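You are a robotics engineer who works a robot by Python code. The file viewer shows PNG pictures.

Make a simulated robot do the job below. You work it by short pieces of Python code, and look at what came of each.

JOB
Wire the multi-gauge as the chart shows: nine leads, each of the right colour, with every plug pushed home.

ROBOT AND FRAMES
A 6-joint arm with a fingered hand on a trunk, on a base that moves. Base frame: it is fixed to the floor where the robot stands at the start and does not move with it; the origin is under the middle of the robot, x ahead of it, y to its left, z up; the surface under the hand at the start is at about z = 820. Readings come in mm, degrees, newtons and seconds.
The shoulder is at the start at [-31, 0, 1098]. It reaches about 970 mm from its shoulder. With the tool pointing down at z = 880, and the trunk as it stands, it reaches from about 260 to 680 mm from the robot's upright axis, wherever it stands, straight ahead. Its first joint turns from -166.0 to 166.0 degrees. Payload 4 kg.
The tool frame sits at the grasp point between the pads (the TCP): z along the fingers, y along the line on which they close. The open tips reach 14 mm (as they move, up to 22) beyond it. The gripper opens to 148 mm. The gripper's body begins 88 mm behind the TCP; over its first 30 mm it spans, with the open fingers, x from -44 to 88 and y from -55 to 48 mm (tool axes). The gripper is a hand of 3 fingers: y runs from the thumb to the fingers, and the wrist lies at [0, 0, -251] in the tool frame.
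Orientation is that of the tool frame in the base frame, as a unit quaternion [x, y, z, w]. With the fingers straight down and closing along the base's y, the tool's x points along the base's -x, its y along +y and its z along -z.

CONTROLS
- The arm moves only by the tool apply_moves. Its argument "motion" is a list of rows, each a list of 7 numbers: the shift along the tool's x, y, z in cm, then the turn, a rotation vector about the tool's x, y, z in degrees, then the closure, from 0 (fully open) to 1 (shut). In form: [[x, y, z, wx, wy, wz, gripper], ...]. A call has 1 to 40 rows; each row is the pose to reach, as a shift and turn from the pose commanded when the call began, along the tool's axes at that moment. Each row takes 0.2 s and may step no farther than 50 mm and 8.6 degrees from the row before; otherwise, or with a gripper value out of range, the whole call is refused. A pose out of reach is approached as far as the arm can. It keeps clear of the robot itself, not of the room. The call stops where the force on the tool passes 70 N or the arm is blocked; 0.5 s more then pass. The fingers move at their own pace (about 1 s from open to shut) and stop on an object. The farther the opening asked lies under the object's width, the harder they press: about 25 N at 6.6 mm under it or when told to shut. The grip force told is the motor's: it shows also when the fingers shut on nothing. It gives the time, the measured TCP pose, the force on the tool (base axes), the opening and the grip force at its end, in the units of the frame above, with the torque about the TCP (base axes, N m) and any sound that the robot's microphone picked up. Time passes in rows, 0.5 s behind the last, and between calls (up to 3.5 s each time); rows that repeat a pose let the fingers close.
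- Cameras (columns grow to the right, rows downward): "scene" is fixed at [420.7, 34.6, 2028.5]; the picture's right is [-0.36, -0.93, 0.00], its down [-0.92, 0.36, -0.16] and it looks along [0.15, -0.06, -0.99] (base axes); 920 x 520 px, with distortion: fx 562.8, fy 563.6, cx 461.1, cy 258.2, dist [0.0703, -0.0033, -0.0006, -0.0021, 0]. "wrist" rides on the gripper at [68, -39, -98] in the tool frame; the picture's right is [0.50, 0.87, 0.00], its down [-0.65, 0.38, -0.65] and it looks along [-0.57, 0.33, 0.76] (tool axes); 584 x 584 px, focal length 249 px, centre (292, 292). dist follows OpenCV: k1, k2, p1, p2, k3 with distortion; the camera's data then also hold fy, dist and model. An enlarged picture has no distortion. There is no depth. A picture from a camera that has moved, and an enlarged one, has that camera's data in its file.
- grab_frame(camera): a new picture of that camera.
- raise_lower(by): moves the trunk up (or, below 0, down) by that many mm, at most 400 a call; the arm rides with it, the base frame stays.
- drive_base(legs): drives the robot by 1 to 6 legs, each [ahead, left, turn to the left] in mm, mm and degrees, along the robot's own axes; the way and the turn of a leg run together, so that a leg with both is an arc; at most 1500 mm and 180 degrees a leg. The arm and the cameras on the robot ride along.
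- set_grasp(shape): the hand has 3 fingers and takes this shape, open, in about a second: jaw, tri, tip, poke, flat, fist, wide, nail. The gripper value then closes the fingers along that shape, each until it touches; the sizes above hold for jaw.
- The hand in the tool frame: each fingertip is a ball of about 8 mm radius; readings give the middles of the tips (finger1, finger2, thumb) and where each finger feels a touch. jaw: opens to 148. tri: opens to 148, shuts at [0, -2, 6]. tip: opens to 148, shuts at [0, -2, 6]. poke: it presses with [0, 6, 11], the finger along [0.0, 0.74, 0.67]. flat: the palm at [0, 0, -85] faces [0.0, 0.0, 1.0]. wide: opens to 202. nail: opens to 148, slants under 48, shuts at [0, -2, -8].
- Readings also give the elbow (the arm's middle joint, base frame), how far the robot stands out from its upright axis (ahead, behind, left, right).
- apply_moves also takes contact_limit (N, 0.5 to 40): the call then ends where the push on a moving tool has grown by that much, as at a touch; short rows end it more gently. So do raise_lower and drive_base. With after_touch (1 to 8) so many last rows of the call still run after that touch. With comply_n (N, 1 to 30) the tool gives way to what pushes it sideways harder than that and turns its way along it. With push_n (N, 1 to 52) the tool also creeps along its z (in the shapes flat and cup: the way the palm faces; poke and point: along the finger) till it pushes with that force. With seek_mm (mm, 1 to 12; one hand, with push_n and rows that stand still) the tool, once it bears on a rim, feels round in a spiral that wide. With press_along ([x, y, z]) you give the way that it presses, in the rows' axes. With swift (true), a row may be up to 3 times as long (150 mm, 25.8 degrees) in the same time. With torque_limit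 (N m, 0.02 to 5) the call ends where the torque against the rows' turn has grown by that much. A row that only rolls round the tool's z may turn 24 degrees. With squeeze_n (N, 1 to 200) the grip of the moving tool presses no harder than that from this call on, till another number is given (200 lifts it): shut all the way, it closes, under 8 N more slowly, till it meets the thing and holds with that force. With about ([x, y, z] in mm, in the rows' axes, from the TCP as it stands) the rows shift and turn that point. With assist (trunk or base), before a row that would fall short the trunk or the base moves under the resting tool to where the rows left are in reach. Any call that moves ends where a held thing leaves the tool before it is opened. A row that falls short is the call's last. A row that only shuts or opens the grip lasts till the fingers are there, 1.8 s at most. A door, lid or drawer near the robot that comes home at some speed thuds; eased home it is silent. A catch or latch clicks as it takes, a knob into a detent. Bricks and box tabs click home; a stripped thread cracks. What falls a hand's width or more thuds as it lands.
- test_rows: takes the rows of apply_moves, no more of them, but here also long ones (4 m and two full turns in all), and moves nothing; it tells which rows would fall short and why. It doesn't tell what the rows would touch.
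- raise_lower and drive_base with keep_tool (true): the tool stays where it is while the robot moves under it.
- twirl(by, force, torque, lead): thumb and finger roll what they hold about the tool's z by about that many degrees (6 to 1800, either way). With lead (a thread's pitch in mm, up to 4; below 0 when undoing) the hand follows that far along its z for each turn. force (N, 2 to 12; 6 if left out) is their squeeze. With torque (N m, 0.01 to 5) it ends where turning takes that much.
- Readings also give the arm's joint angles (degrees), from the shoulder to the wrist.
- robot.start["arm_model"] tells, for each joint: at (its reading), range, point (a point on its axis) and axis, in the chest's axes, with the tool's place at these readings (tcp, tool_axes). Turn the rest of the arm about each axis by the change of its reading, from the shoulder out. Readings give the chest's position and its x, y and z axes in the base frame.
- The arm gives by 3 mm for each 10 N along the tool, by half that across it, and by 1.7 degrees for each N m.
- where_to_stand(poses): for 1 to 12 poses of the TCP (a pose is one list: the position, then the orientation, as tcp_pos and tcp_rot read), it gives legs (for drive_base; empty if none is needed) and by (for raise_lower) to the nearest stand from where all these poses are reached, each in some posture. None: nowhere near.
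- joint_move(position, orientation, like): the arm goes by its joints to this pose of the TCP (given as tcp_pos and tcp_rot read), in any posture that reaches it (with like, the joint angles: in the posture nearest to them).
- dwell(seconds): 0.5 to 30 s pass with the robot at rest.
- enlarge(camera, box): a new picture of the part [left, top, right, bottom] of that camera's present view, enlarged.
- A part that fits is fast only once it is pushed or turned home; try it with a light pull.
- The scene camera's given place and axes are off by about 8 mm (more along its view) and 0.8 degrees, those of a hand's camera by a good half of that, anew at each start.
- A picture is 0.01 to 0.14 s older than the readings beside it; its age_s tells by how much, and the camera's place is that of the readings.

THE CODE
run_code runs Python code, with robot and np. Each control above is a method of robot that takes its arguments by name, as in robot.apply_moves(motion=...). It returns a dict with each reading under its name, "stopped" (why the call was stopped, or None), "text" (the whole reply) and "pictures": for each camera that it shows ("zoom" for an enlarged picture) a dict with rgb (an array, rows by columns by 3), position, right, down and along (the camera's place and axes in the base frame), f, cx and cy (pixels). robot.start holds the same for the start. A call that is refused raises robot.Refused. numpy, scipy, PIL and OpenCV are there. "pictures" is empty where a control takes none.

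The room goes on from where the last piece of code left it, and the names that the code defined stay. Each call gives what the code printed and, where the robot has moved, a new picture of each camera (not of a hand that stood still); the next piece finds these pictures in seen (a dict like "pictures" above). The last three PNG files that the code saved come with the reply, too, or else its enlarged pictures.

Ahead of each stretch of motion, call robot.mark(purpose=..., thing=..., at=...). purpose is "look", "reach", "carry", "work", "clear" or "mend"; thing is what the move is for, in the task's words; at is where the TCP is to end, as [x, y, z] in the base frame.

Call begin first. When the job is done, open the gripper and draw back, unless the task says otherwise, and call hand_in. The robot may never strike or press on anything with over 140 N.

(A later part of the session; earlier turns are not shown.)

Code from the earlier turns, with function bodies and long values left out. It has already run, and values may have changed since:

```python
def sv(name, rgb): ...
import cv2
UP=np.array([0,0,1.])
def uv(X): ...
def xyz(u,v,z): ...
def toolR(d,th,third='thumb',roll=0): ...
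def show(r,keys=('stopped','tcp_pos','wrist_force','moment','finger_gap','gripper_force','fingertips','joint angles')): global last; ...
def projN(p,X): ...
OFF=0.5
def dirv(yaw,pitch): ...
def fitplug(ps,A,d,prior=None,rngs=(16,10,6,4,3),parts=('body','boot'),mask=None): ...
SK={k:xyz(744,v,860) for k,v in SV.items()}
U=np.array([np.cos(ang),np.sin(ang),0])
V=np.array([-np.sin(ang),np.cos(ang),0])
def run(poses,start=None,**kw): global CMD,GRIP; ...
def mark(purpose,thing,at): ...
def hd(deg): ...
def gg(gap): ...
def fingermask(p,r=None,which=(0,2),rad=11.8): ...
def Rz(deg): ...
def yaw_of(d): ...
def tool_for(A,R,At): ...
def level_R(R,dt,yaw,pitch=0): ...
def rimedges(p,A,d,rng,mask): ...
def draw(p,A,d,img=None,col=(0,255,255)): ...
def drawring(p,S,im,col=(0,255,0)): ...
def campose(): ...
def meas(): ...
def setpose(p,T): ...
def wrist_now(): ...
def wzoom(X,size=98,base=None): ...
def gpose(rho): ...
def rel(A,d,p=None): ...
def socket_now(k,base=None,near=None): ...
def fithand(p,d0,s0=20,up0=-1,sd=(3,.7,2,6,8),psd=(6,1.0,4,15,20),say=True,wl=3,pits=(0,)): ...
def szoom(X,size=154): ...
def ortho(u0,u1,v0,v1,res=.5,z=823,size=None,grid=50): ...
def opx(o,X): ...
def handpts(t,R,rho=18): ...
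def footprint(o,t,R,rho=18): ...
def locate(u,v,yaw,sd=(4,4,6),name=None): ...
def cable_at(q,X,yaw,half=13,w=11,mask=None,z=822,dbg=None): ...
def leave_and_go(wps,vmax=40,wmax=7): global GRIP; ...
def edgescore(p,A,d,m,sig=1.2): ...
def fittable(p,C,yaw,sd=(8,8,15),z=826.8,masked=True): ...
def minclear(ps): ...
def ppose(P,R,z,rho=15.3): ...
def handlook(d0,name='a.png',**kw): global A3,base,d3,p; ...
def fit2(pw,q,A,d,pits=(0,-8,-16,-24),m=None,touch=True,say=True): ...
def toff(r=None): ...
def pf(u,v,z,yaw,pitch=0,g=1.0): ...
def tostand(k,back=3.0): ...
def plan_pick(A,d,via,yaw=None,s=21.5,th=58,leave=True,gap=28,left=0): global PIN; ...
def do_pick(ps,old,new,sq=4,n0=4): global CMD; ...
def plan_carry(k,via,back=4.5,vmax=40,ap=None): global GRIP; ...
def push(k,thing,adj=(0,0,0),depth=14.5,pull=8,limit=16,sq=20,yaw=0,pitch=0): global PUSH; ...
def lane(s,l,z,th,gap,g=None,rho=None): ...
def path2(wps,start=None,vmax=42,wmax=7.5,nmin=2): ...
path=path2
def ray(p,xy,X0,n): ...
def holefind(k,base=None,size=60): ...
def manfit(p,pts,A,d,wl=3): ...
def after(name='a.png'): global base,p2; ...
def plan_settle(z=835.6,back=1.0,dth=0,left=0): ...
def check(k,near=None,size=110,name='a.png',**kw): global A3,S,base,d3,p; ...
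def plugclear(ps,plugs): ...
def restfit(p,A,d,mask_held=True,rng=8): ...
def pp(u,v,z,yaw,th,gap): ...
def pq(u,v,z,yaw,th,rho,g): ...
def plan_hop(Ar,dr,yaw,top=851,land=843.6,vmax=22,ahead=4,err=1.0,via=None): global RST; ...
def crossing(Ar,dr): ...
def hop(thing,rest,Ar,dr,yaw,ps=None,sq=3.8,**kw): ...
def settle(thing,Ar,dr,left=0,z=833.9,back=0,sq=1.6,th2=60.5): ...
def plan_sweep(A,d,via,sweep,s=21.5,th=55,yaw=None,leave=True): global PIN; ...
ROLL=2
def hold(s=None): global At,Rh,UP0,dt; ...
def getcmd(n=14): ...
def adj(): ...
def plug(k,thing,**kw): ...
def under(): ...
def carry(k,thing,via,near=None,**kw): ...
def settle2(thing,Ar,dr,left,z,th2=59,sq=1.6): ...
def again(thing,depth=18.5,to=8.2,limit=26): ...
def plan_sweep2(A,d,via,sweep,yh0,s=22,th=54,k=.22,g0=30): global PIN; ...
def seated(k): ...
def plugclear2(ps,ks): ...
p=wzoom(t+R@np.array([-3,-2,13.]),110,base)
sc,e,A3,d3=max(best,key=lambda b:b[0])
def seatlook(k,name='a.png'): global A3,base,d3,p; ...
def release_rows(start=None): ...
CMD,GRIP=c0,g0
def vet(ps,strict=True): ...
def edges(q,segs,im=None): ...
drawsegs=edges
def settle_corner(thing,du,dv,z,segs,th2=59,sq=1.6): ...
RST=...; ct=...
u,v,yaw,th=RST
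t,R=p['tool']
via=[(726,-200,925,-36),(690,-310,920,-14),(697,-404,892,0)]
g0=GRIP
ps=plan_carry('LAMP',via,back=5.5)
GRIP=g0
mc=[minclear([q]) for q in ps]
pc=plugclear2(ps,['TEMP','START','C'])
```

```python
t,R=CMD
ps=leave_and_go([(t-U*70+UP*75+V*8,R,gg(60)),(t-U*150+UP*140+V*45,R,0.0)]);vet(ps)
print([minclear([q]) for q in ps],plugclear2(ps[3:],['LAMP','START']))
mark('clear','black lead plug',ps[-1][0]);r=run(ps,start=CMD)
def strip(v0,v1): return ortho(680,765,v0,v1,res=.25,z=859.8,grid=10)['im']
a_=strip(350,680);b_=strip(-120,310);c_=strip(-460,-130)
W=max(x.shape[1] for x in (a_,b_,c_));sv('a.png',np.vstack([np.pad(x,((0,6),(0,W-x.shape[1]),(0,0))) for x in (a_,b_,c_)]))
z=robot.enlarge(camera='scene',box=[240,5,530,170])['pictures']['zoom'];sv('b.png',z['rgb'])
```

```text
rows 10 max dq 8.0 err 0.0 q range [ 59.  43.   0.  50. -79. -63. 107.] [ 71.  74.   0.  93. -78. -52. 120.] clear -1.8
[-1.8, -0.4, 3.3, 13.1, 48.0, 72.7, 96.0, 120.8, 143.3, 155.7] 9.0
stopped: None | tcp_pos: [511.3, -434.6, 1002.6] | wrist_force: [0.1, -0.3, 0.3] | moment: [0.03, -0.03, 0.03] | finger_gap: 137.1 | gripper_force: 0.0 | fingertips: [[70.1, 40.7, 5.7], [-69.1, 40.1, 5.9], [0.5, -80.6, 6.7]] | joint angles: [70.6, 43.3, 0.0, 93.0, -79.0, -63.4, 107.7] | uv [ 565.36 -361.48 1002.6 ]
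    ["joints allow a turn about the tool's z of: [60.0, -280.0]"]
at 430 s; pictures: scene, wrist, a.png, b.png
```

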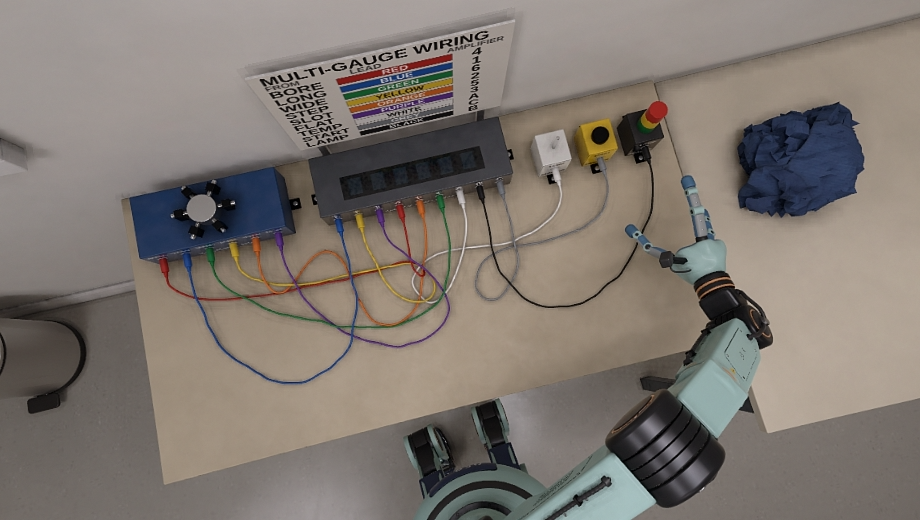

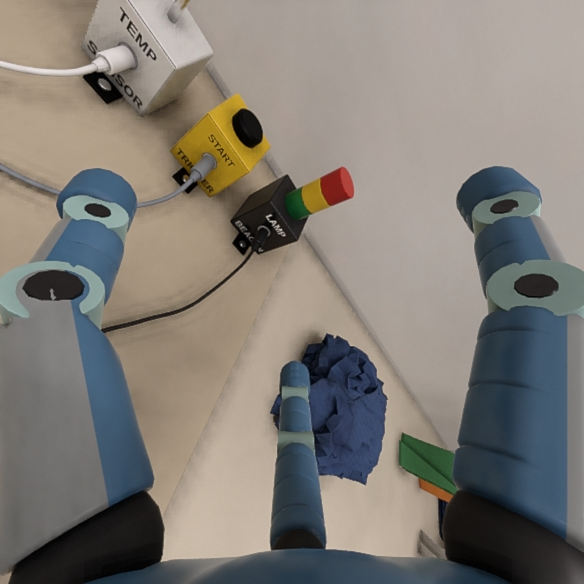

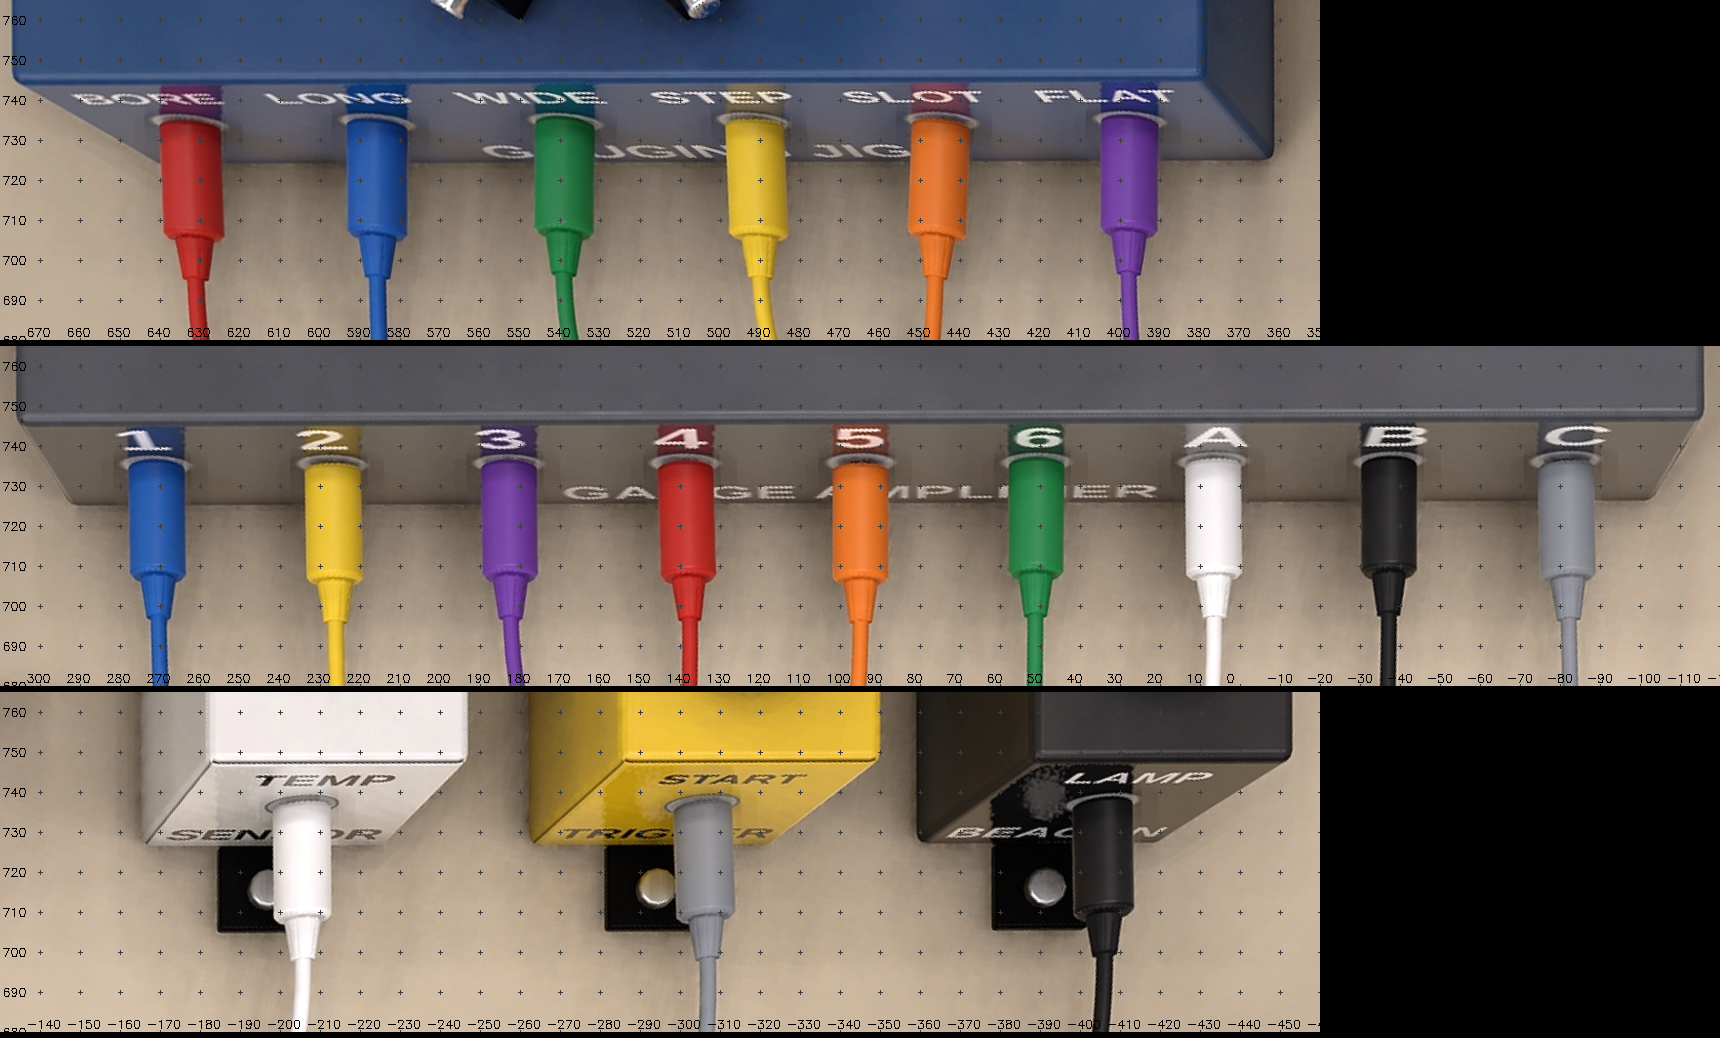

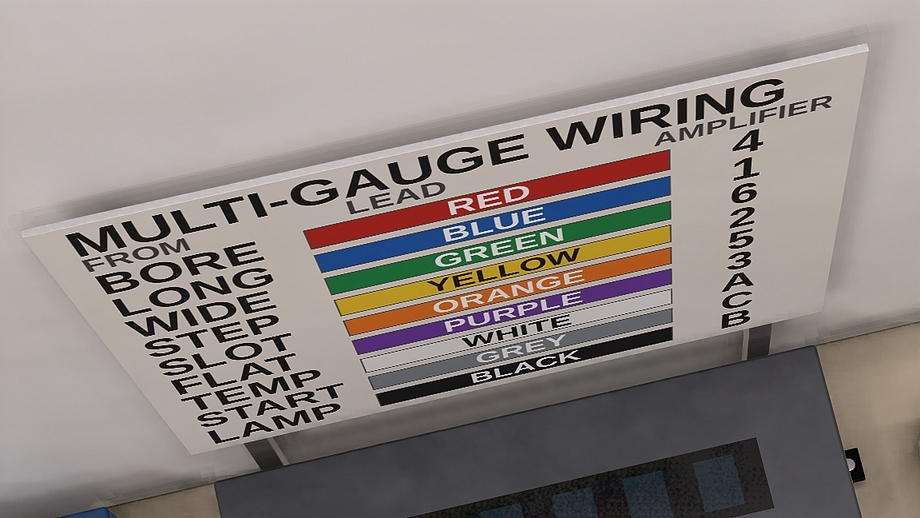

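```python
ks=['BORE','LONG','WIDE','STEP','SLOT','FLAT','1','2','3','4','5','6','A','B','C','TEMP','START','LAMP'];ims=[]
for k in ks:
    u,v,z=uv(SK[k]);q=szoom(SK[k]-U*15)
    us=np.arange(u+7,u-42,-.1);vs=np.arange(v+9.5,v-9.5,-.1);G=us[:,None,None]*U+vs[None,:,None]*V+859.8*UP
    P=projN(q,G.reshape(-1,3)).reshape(len(us),len(vs),2).astype(np.float32);I=cv2.remap(q['rgb'],P[...,0]-OFF,P[...,1]-OFF,cv2.INTER_CUBIC)[:490,:190].copy()
    for y in (70,350): I[y,:12]=(255,255,0);I[y,-12:]=(255,255,0)
    cv2.putText(I,k,(3,480),0,.5,(0,0,0),1);ims.append(I)
sv('a.png',np.vstack([np.hstack(ims[:9]),np.hstack(ims[9:])]))
```

```text
at 430 s; pictures: a.png
```

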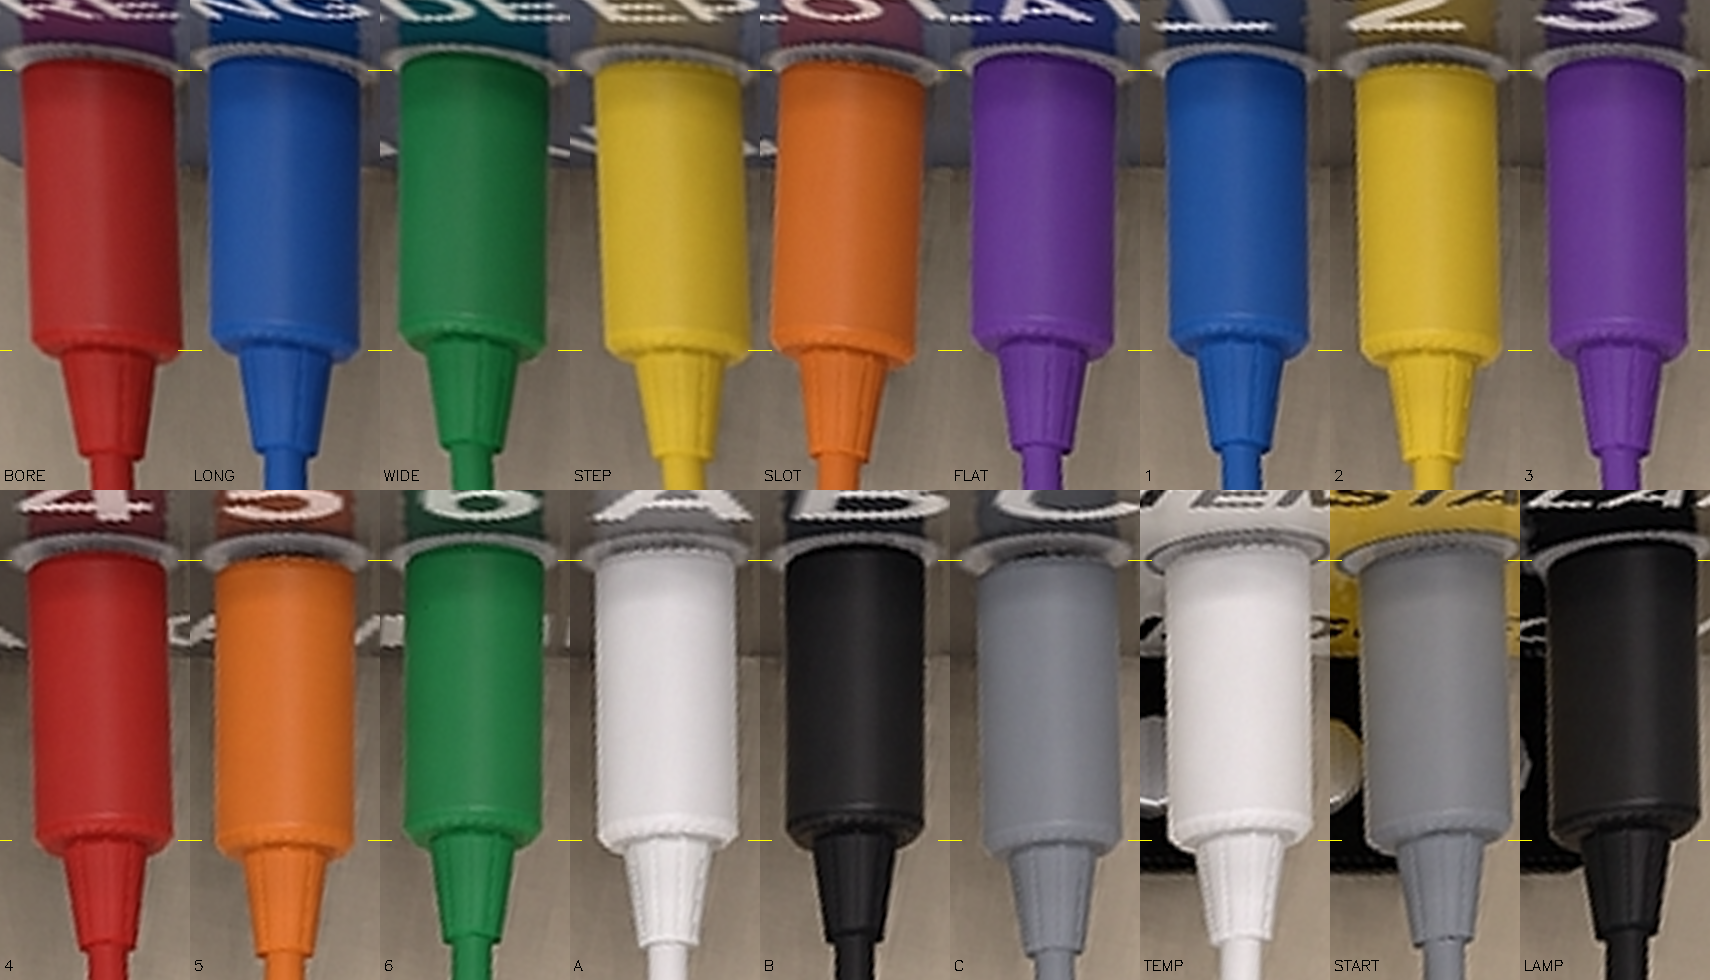

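```python
RG=toolR(hd(0),68,'f1',ROLL)
def around(k,du=-26.5,dv=-.4,dz=3.5,gap=27): return (SK[k]+xyz(du,dv,dz),RG,gg(gap))
def gaps(ks,name='b.png'):
    ims=[]
    for k in ks:
        u,v,z=uv(SK[k]);q=szoom(SK[k]-U*15)
        us=np.arange(u+7,u-42,-.1);vs=np.arange(v+9.5,v-9.5,-.1);G=us[:,None,None]*U+vs[None,:,None]*V+859.8*UP
        P=projN(q,G.reshape(-1,3)).reshape(len(us),len(vs),2).astype(np.float32);I=cv2.remap(q['rgb'],P[...,0]-OFF,P[...,1]-OFF,cv2.INTER_CUBIC)[:490,:190].copy()
        for y in (70,350): I[y,:12]=(255,255,0);I[y,-12:]=(255,255,0)
        cv2.putText(I,k,(3,480),0,.5,(0,0,0),1);ims.append(I)
    sv(name,np.hstack(ims))
ps=path([around('C',-85,-60,75,45),around('C',-42,-.4,30,29),around('C',-29,-.4,11,28),around('C')],start=CMD,vmax=40,wmax=7);vet(ps)
mc=[minclear([q]) for q in ps];print(mc,plugclear2(ps,['TEMP','START','B']),plugclear2(ps,['C']))
if min(mc)>1.5:
    mark('reach','grey lead plug in amplifier socket C',ps[-1][0]);r=run(ps,start=CMD,squeeze_n=14);seatlook('C')
```

```text
rows 11 max dq 5.9 err 0.0 q range [ 35.  36.   0.  96. -77. -63.  75.] [ 69.  48.   0. 117. -33. -58. 105.] clear 2.8
[152.9, 153.9, 149.9, 133.9, 114.9, 98.1, 77.2, 57.1, 29.2, 7.8, 2.8] 0.8 4.3
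stopped: None | tcp_pos: [693.5, -174.1, 864.7] | wrist_force: [-1.2, -1.2, 0.0] | moment: [0.03, 0.02, 0.03] | finger_gap: 27.6 | gripper_force: 0.0 | fingertips: [[11.1, 6.2, 2.3], [-11.8, 7.2, 3.7], [-0.4, -17.9, 2.8]] | joint angles: [34.4, 47.6, 0.0, 110.8, -32.4, -58.2, 75.3] | uv [710.67 -78.74 864.7 ]
    ['touch: [-, [-7.8, 2.3, 2.7], -]', "joints allow a turn about the tool's z of: [90.0, -240.0]"]
sc 1.03 e 0.88 front - socket [ 3.19  0.27 -3.44] yaw,pitch 3.8 -2.0 meas [710.59 -79.97 863.52]
f1 s 22.4 left 2.1 up 17.4 | f2 s 28.3 left -9.0 up -1.8 | th s 28.2 left 18.5 up -2.8 |
at 433 s; pictures: scene, wrist, a.png
```

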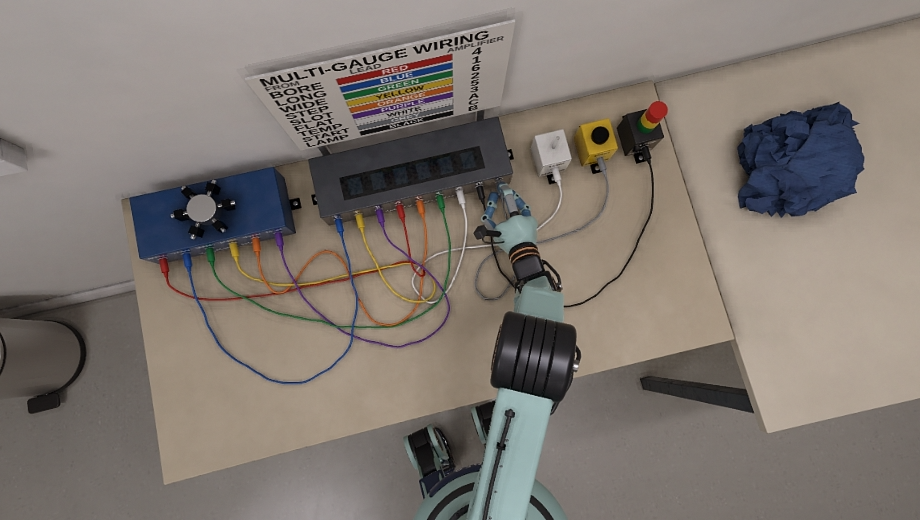

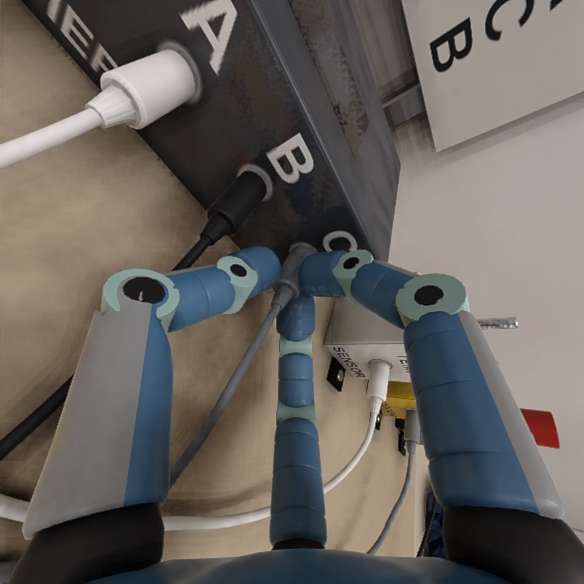

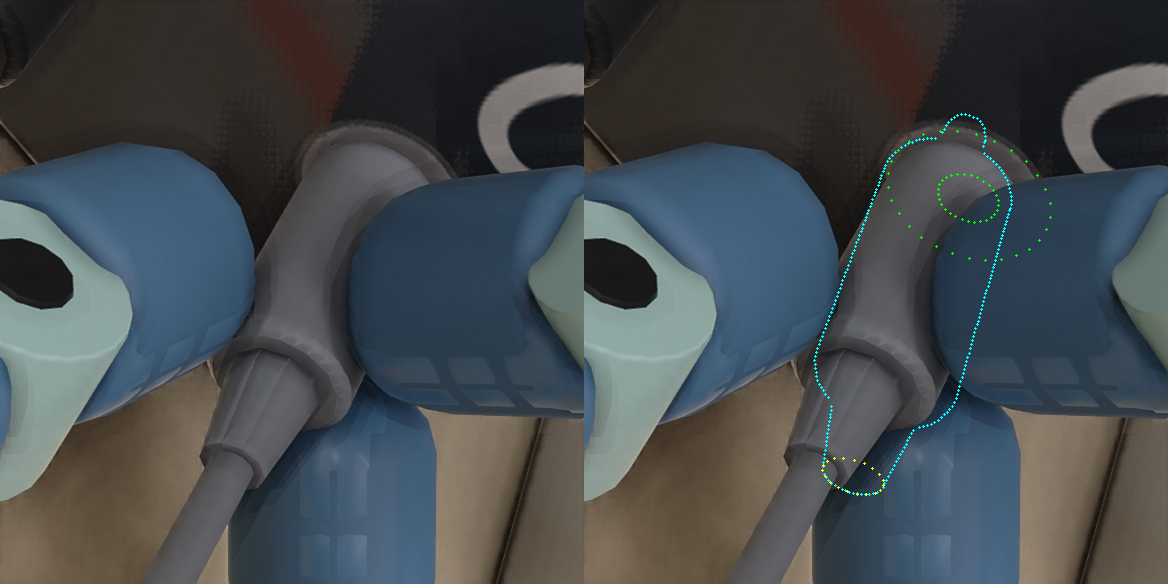

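```python
print(r['text']);print([round(q[2],3) for q in ps])
r=show(robot.dwell(seconds=.5));seatlook('C');gaps(['B','C'])
```

```text
time_s: 433.2
tcp_pos: [693.5, -174.1, 864.7]
tcp_rot: [0.815, 0.147, 0.536, 0.167]
wrist_force: [-1.2, -1.2, 0.0]
moment: [0.03, 0.02, 0.03]
finger_gap: 27.6
gripper_force: 0.0
shape: jaw
fingertips: [[11.1, 6.2, 2.3], [-11.8, 7.2, 3.7], [-0.4, -17.9, 2.8]]
touch: [-, [-7.8, 2.3, 2.7], -]
joint angles: [34.4, 47.6, 0.0, 110.8, -32.4, -58.2, 75.3]
elbow: [374.7, -56.5, 1281.4]
joints allow a turn about the tool's z of: [90.0, -240.0]
trunk travel left (down, up): [-250.0, 67.0]
robot x, y, heading: [126.5, 118.1, -0.2]
stands out: [584.0, 293.0, 354.0, 340.0]
chest position: [66.7, 117.0, 1101.9]
chest axes: [[0.9881, -0.0024, -0.1541], [0.0024, 1.0, 0.0], [0.1541, -0.0004, 0.9881]]
[0.066, 0.194, 0.316, 0.431, 0.535, 0.625, 0.699, 0.754, 0.797, 0.809, 0.818]
stopped: None | tcp_pos: [693.3, -176.0, 865.9] | wrist_force: [0.6, -1.2, 0.3] | moment: [0.06, -0.01, 0.0] | finger_gap: 25.8 | gripper_force: 0.0 | fingertips: [[21.1, 12.2, 5.8], [-20.8, 11.8, 6.9], [0.1, -22.8, 7.2]] | joint angles: [34.3, 47.6, 0.0, 110.7, -32.3, -58.2, 75.2] | uv [710.73 -80.65 865.9 ]
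    ['mean force: [-0.05, -0.48, 0.37]']
sc 1.83 e 0.57 front - socket [-1.2  1.3  0.6] yaw,pitch -2.6 0.2 meas [711.   -80.33 864.21]
f1 s 9.3 left -1.7 up 24.4 | f2 s 21.0 left -21.5 up -10.7 | th s 22.2 left 18.9 up -8.4 |
at 434 s; pictures: scene, wrist, a.png, b.png
```

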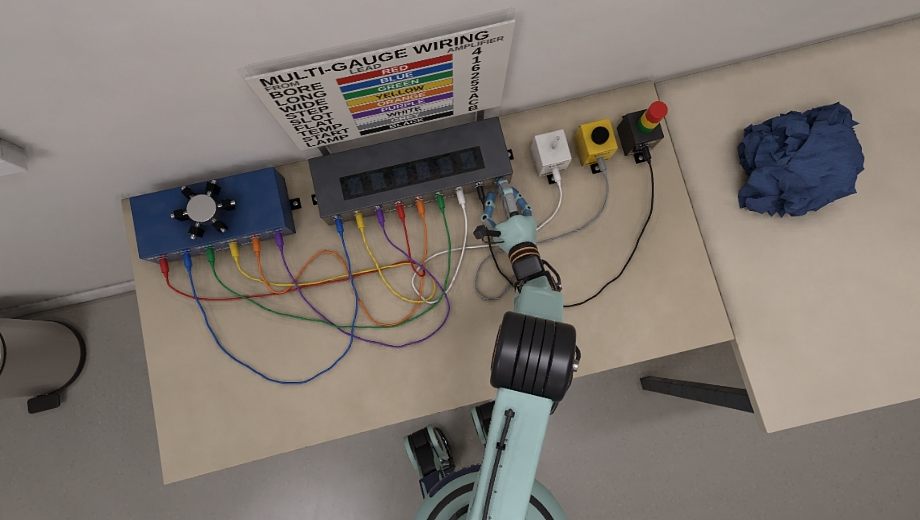

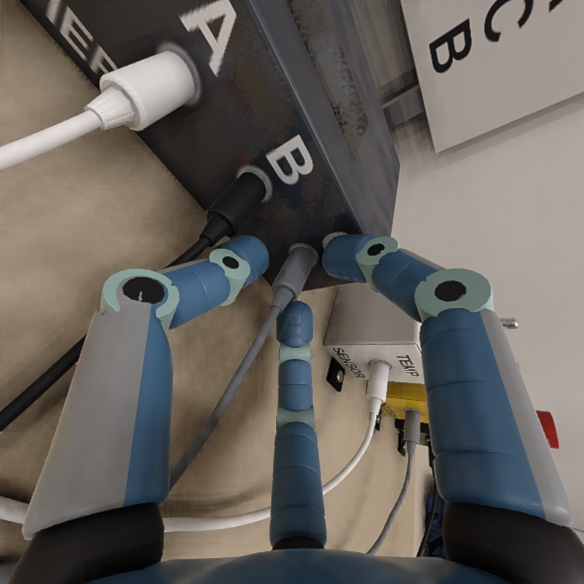

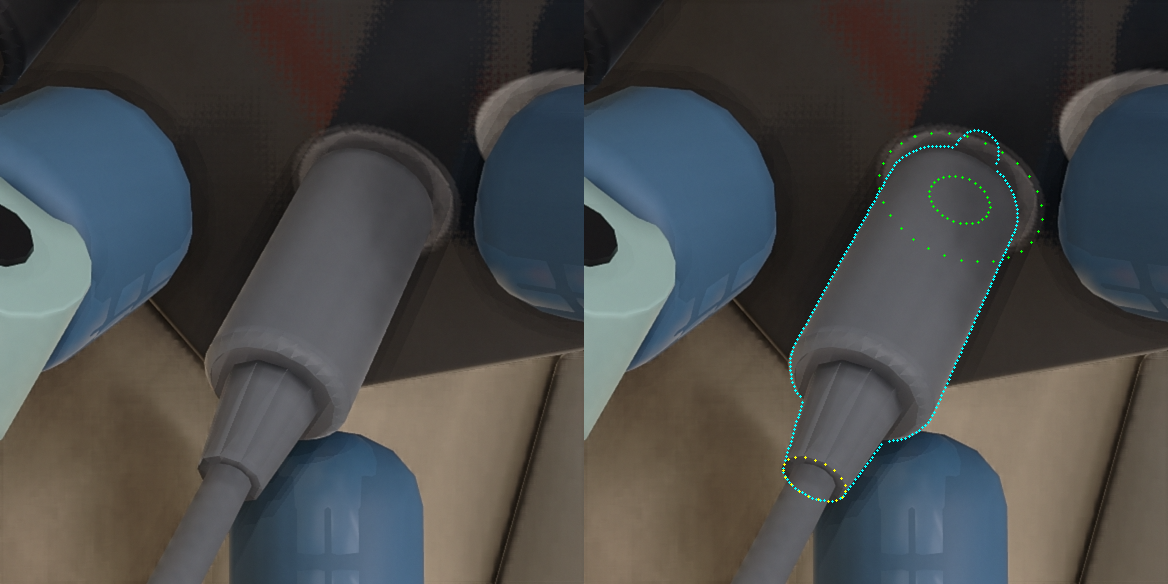

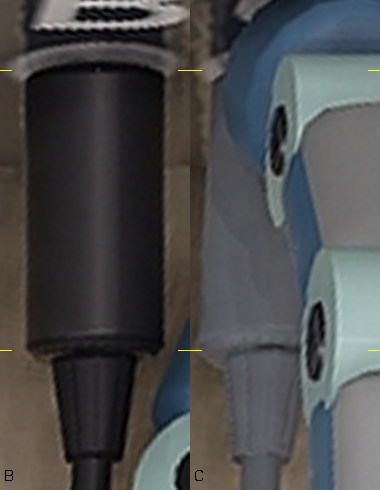

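```python
def sidefit(k,base,size=110):
    q=wzoom(SK[k]-U*17,size,base);m=fingermask(q);best=[]
    for pit in (-4,0,5,10):
        for ds in (-2,0):
            d=dirv(np.arctan2(U[1],U[0]),np.radians(pit))
            try:
                A,d,e=fitplug([q],SK[k]+U*ds,d,prior=lambda A,d:np.array([((A+5*d-SK[k])@V-.5)*2]),rngs=(10,6,3),parts=('body','boot','rim'),mask=m);best.append((edgescore(q,A,d,m),e,A,d))
            except Exception as ex: pass
    sc,e,A,d=max(best,key=lambda b:b[0]);print(k,'sc',round(sc,2),'e',round(e,2),'front - socket',uv(A-SK[k]),'yaw,pitch',round(yaw_of(d),1),round(np.degrees(np.arcsin(d[2])),1))
    return q,A,d
base=wrist_now();ims=[]
for k,sz in (('A',190),('B',130),('C',100)):
    q,A,d=sidefit(k,base,sz);br=lambda im:np.clip(255*(im/255.)**.6,0,255).astype(np.uint8)
    ims.append(np.vstack([br(q['rgb']),drawring(q,SK[k],draw(q,A,d,br(q['rgb'])))]))
sv('a.png',np.hstack(ims))
```

```text
A sc 1.79 e 0.56 front - socket [-0.44 -0.15  0.38] yaw,pitch 0.8 3.2
B sc 1.53 e 0.47 front - socket [ 0.17  0.18 -0.61] yaw,pitch 0.3 4.8
C sc 1.84 e 0.48 front - socket [-1.28  1.17  0.47] yaw,pitch -3.0 -0.1
at 434 s; pictures: a.png
```

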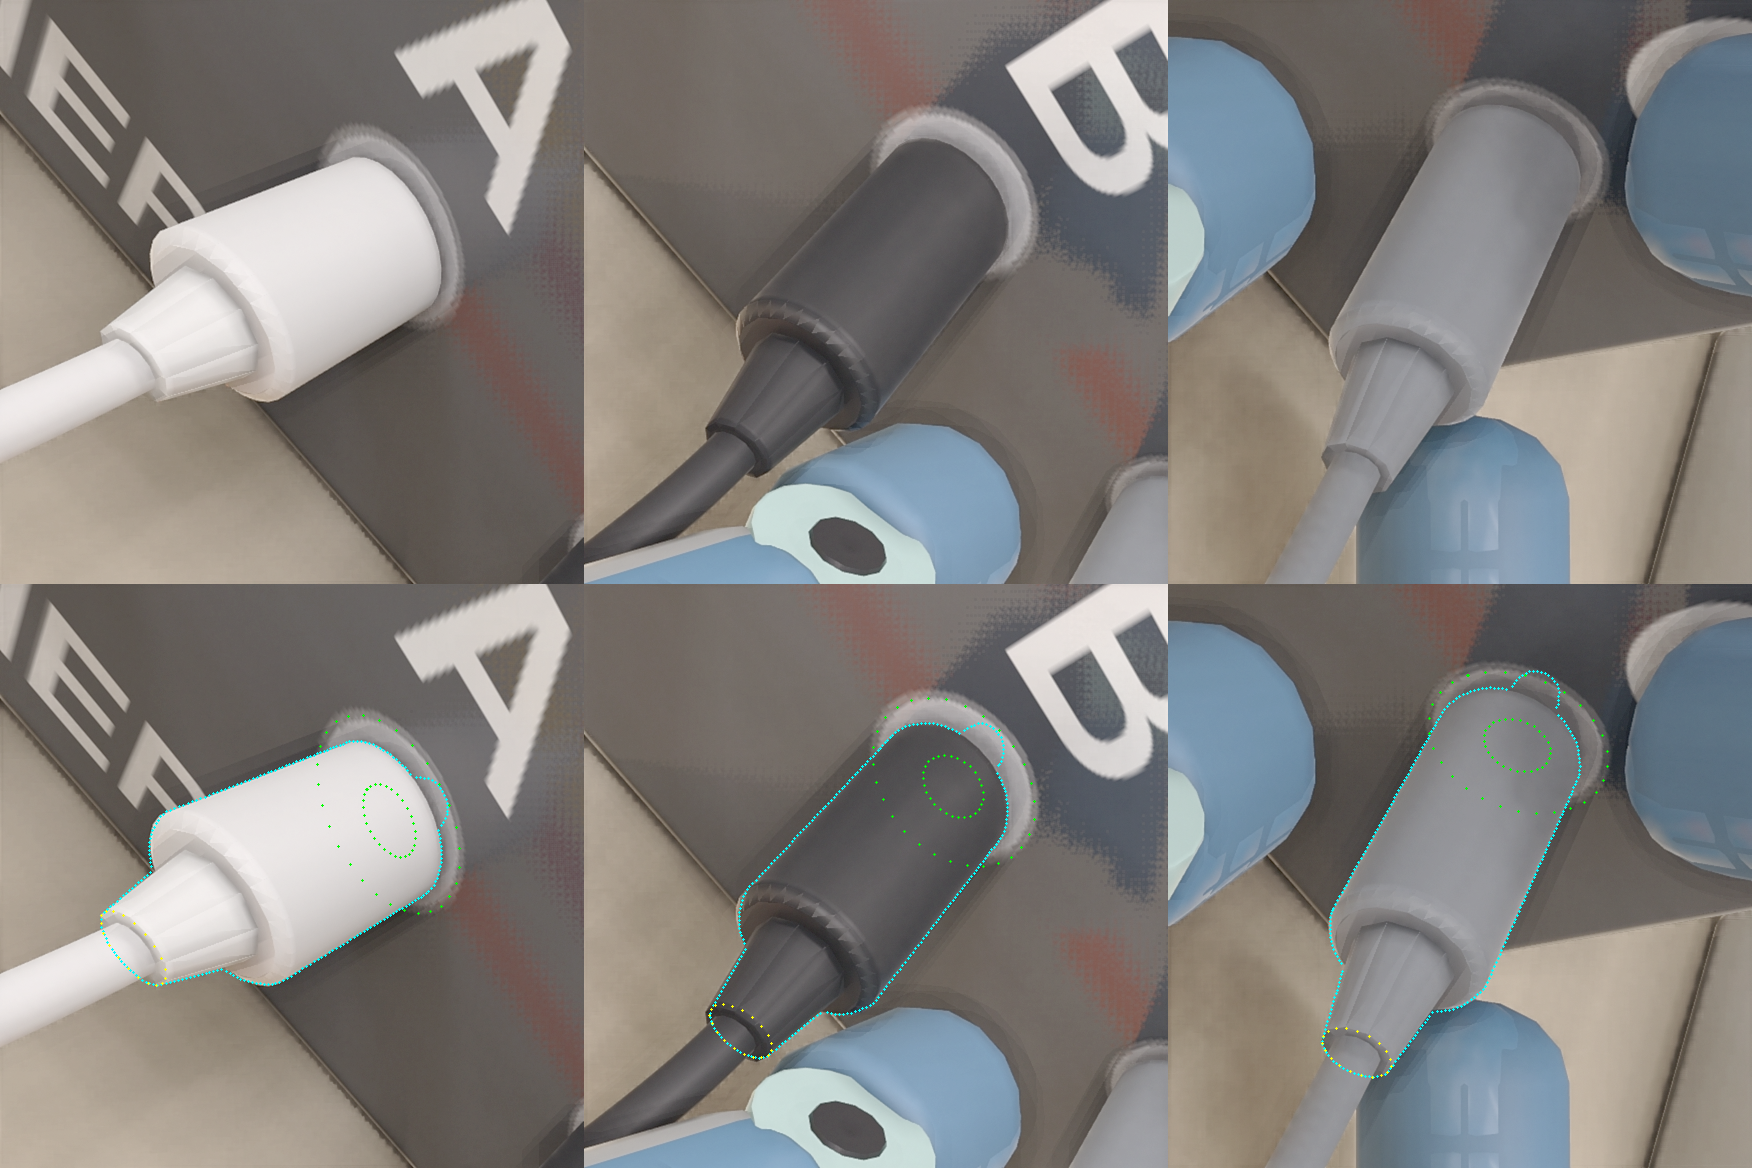

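```python
t0,R0=CMD;t1=t0+xyz(.6,0,-1.0)
ps=[(t1,R0,gg(18)),(t1,R0,1.0),(t1,R0,1.0),(t1,R0,1.0)]+[(t1+U*x,R0,1.0) for x in (3,6,8,8,3,-1.2,-1.2,-1.2)]
mark('work','grey lead plug into amplifier socket C',t1+U*2);r=run(ps,start=CMD,squeeze_n=20,contact_limit=25)
print('force uvz',uv(np.array(r['wrist_force'])),toff(),'snap' in r['text']);seatlook('C');base=wrist_now()
for k,sz in (('A',190),('B',130)): sidefit(k,base,sz)
```

```text
stopped: None | tcp_pos: [693.5, -177.4, 863.8] | wrist_force: [3.6, 2.8, -0.3] | moment: [0.04, 0.0, 0.05] | finger_gap: 8.3 | gripper_force: 20.3 | fingertips: [[9.3, 4.9, 5.1], [-10.6, 7.2, 6.2], [-0.7, -12.1, 6.1]] | joint angles: [34.4, 47.8, 0.0, 110.4, -32.5, -58.3, 75.3] | uv [711.12 -82.01 863.8 ]
    ['mean force: [4.46, 2.12, -0.47]', 'touch: [[5.9, 4.5, 6.7], [-7.5, 5.3, 5.4], [-1.1, -7.3, 4.4]]', "joints allow a turn about the tool's z of: [90.0, -240.0]"]
force uvz [ 3.19  3.26 -0.3 ] (array([-7.6, -6.5]), np.float64(10.8)) False
sc 1.56 e 0.68 front - socket [-0.76  0.89  0.76] yaw,pitch 2.2 -1.2 meas [712.21 -80.86 863.19]
f1 s 14.7 left 0.1 up 10.3 | f2 s 19.7 left -11.1 up -5.7 | th s 19.4 left 10.6 up -5.8 | 
A sc 1.77 e 0.57 front - socket [-0.65 -0.21  0.25] yaw,pitch 0.7 3.0
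B sc 1.5 e 0.68 front - socket [ 0.4   0.08 -0.76] yaw,pitch 0.5 5.8
at 437 s; pictures: scene, wrist, a.png
```

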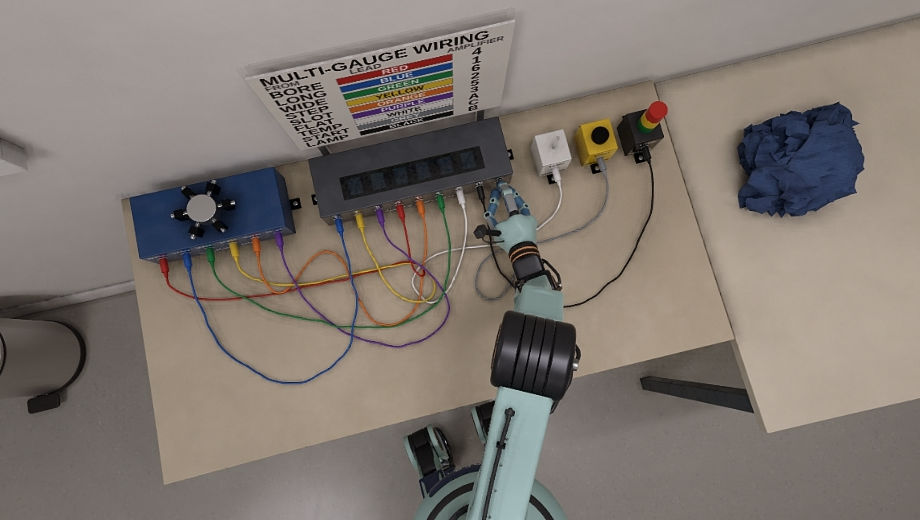

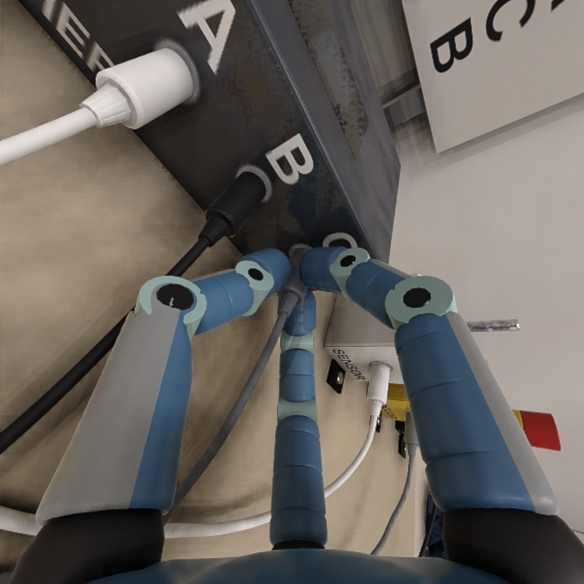

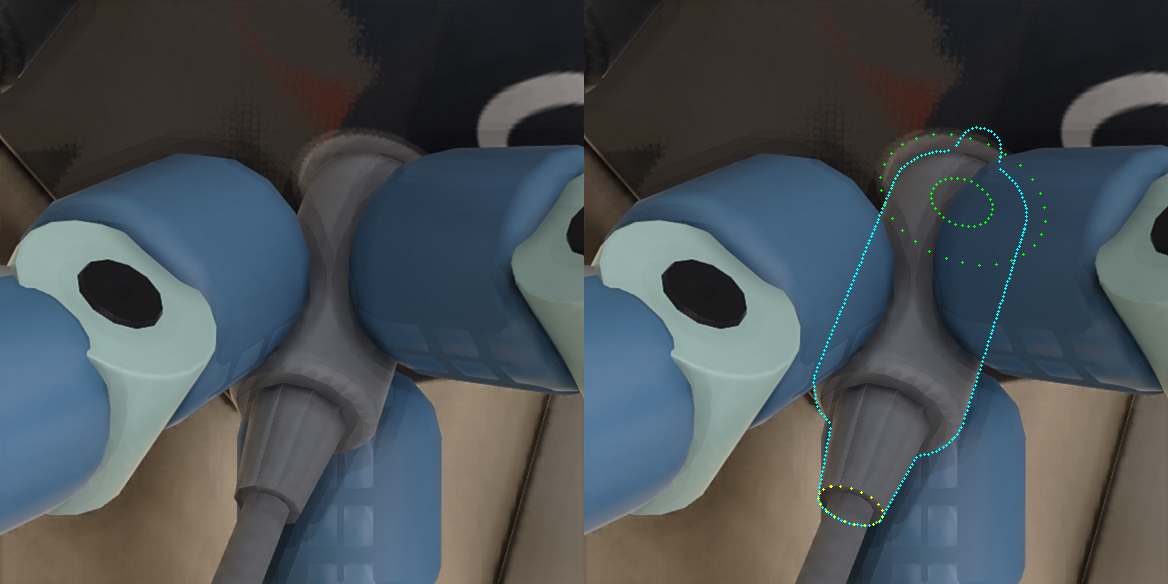

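```python
t,R=CMD;rl=[(t+U*1.2,R,gg(20)),(t,R,gg(25)),(t-U*3+UP*6,R,gg(26))]
g0=GRIP;GRIP=gg(26);ps=rl+path([(t-U*15+UP*30,R,gg(28)),(t-U*45+UP*80+V*20,R,gg(60)),(t-U*75+UP*135+V*70,R,0.0)],start=rl[-1][:2],vmax=36,wmax=7);GRIP=g0
vet(ps);print([minclear([q]) for q in ps],plugclear2(ps,['B','A']),plugclear2(ps[3:],['C']))
mark('clear','grey lead plug',ps[-1][0]);r=run(ps,start=CMD)
a_=strip(350,680);b_=strip(-120,310);c_=strip(-460,-130)
W=max(x.shape[1] for x in (a_,b_,c_));sv('a.png',np.vstack([np.pad(x,((0,6),(0,W-x.shape[1]),(0,0))) for x in (a_,b_,c_)]))
```

```text
rows 10 max dq 4.8 err 0.0 q range [ 32.  21.   0. 111. -35. -58.  75.] [ 36.  48.   0. 134. -31. -55.  77.] clear 3.5
[3.5, 3.8, 6.6, 13.3, 38.7, 58.9, 79.1, 98.0, 110.2, 115.9] 0.6 8.0
stopped: None | tcp_pos: [625.2, -94.8, 998.8] | wrist_force: [0.3, 0.5, 0.3] | moment: [0.01, -0.01, 0.0] | finger_gap: 134.9 | gripper_force: 0.0 | fingertips: [[68.1, 39.3, 7.2], [-68.3, 38.9, 7.3], [0.8, -79.9, 6.1]] | joint angles: [31.5, 20.7, 0.0, 134.3, -30.2, -54.7, 75.9] | uv [632.28  -9.4  998.8 ]
    ["joints allow a turn about the tool's z of: [90.0, -240.0]"]
at 440 s; pictures: scene, wrist, a.png
```

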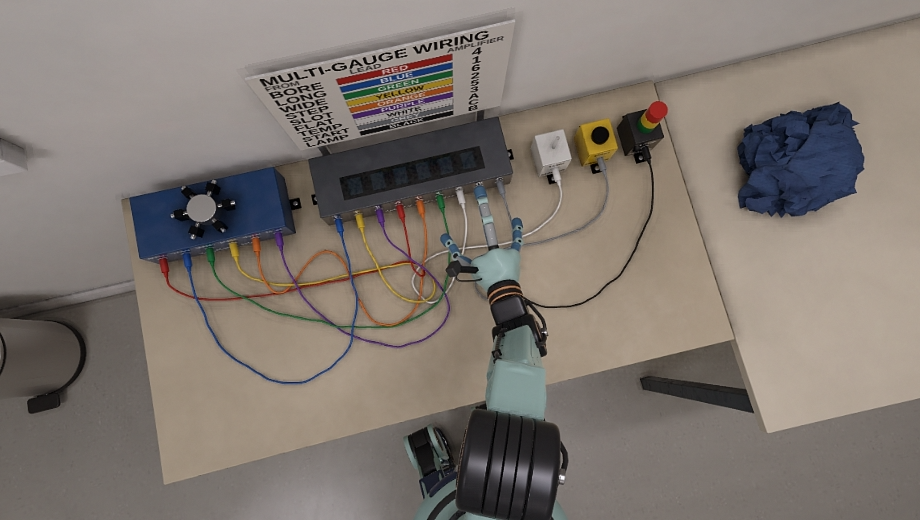

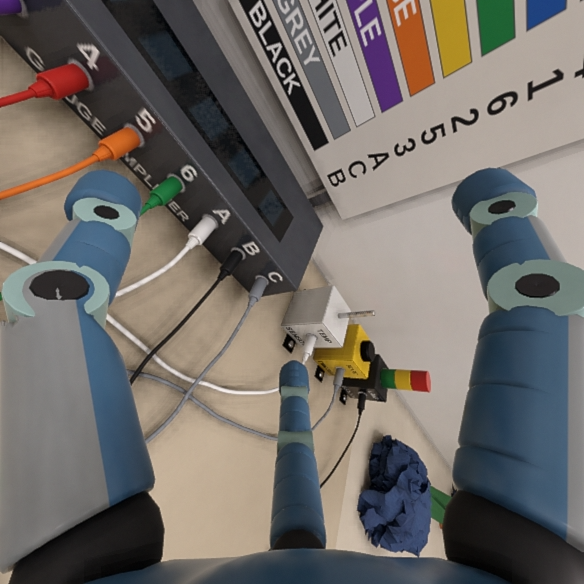

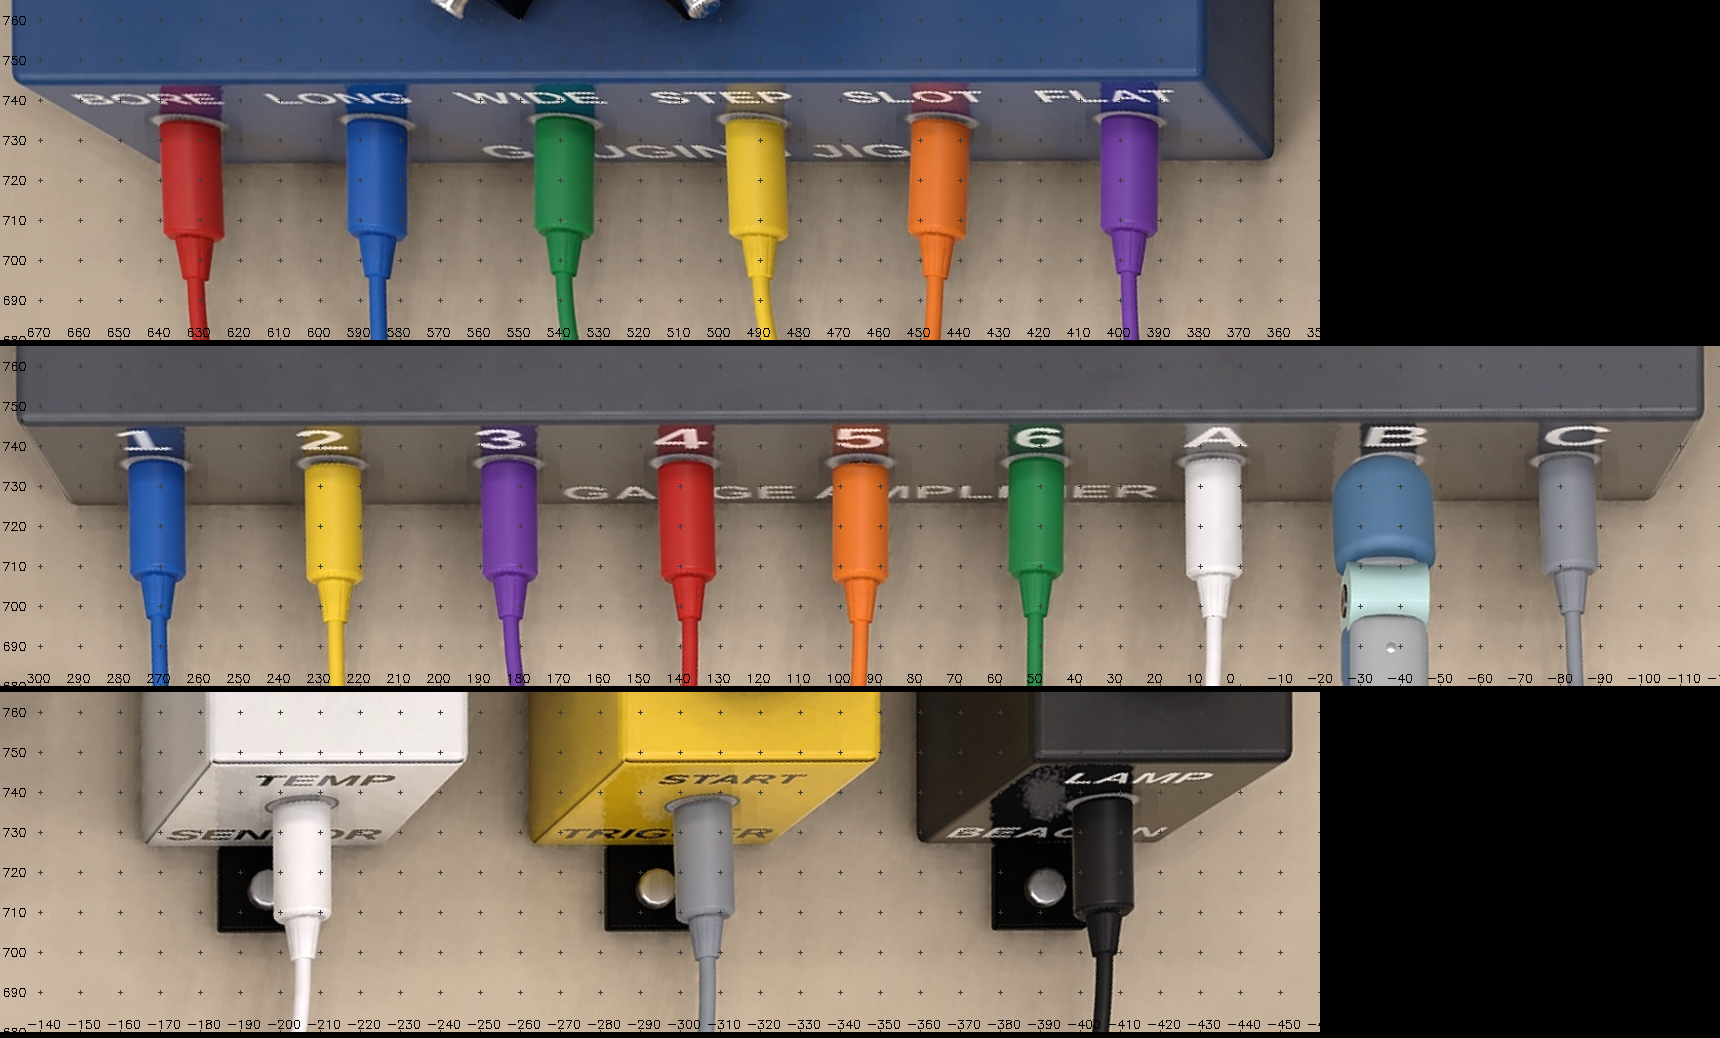

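```python
base=wrist_now();ims=[]
for k,sz in (('4',100),('5',98),('6',98),('A',98),('B',98),('C',98)):
    q,A,d=sidefit(k,base,sz)
    if k!='B':
        q2=szoom(SK[k]-U*15);A2,d2,e=fitplug([q,q2],A,d,prior=lambda A,d:np.array([0.]),rngs=(6,4,3),parts=('body','boot'));print('   two views',uv(A2-SK[k]),round(yaw_of(d2),1),round(np.degrees(np.arcsin(d2[2])),1),round(e,2))
    ims.append(drawring(q,SK[k],br(q['rgb'])))
sv('a.png',np.vstack([np.hstack(ims[:3]),np.hstack(ims[3:])]))
```

```text
4 sc 3.24 e 0.67 front - socket [-1.89 -0.33  2.09] yaw,pitch 1.7 0.2
   two views [-1.49 -0.13  1.57] 1.8 -0.1 0.62
5 sc 3.27 e 0.63 front - socket [-3.88 -0.09  3.73] yaw,pitch 0.4 0.6
   two views [-2.53  0.2   2.34] 0.2 2.0 0.63
6 sc 3.25 e 0.55 front - socket [ 2.52  0.58 -2.03] yaw,pitch -0.4 2.3
   two views [-0.23  0.6   0.69] -0.4 -1.2 0.7
A sc 1.79 e 0.47 front - socket [-2.88  1.43  3.68] yaw,pitch 0.6 2.3
   two views [0.16 0.6  0.66] 1.5 6.6 0.75
B sc 1.61 e 0.75 front - socket [ 2.95 -0.88 -3.31] yaw,pitch 0.9 6.3
C sc 1.73 e 0.6 front - socket [0.48 0.4  0.4 ] yaw,pitch 3.1 0.4
   two views [ 0.93 -0.11 -0.38] 2.5 -0.6 0.51
at 440 s; pictures: a.png
```

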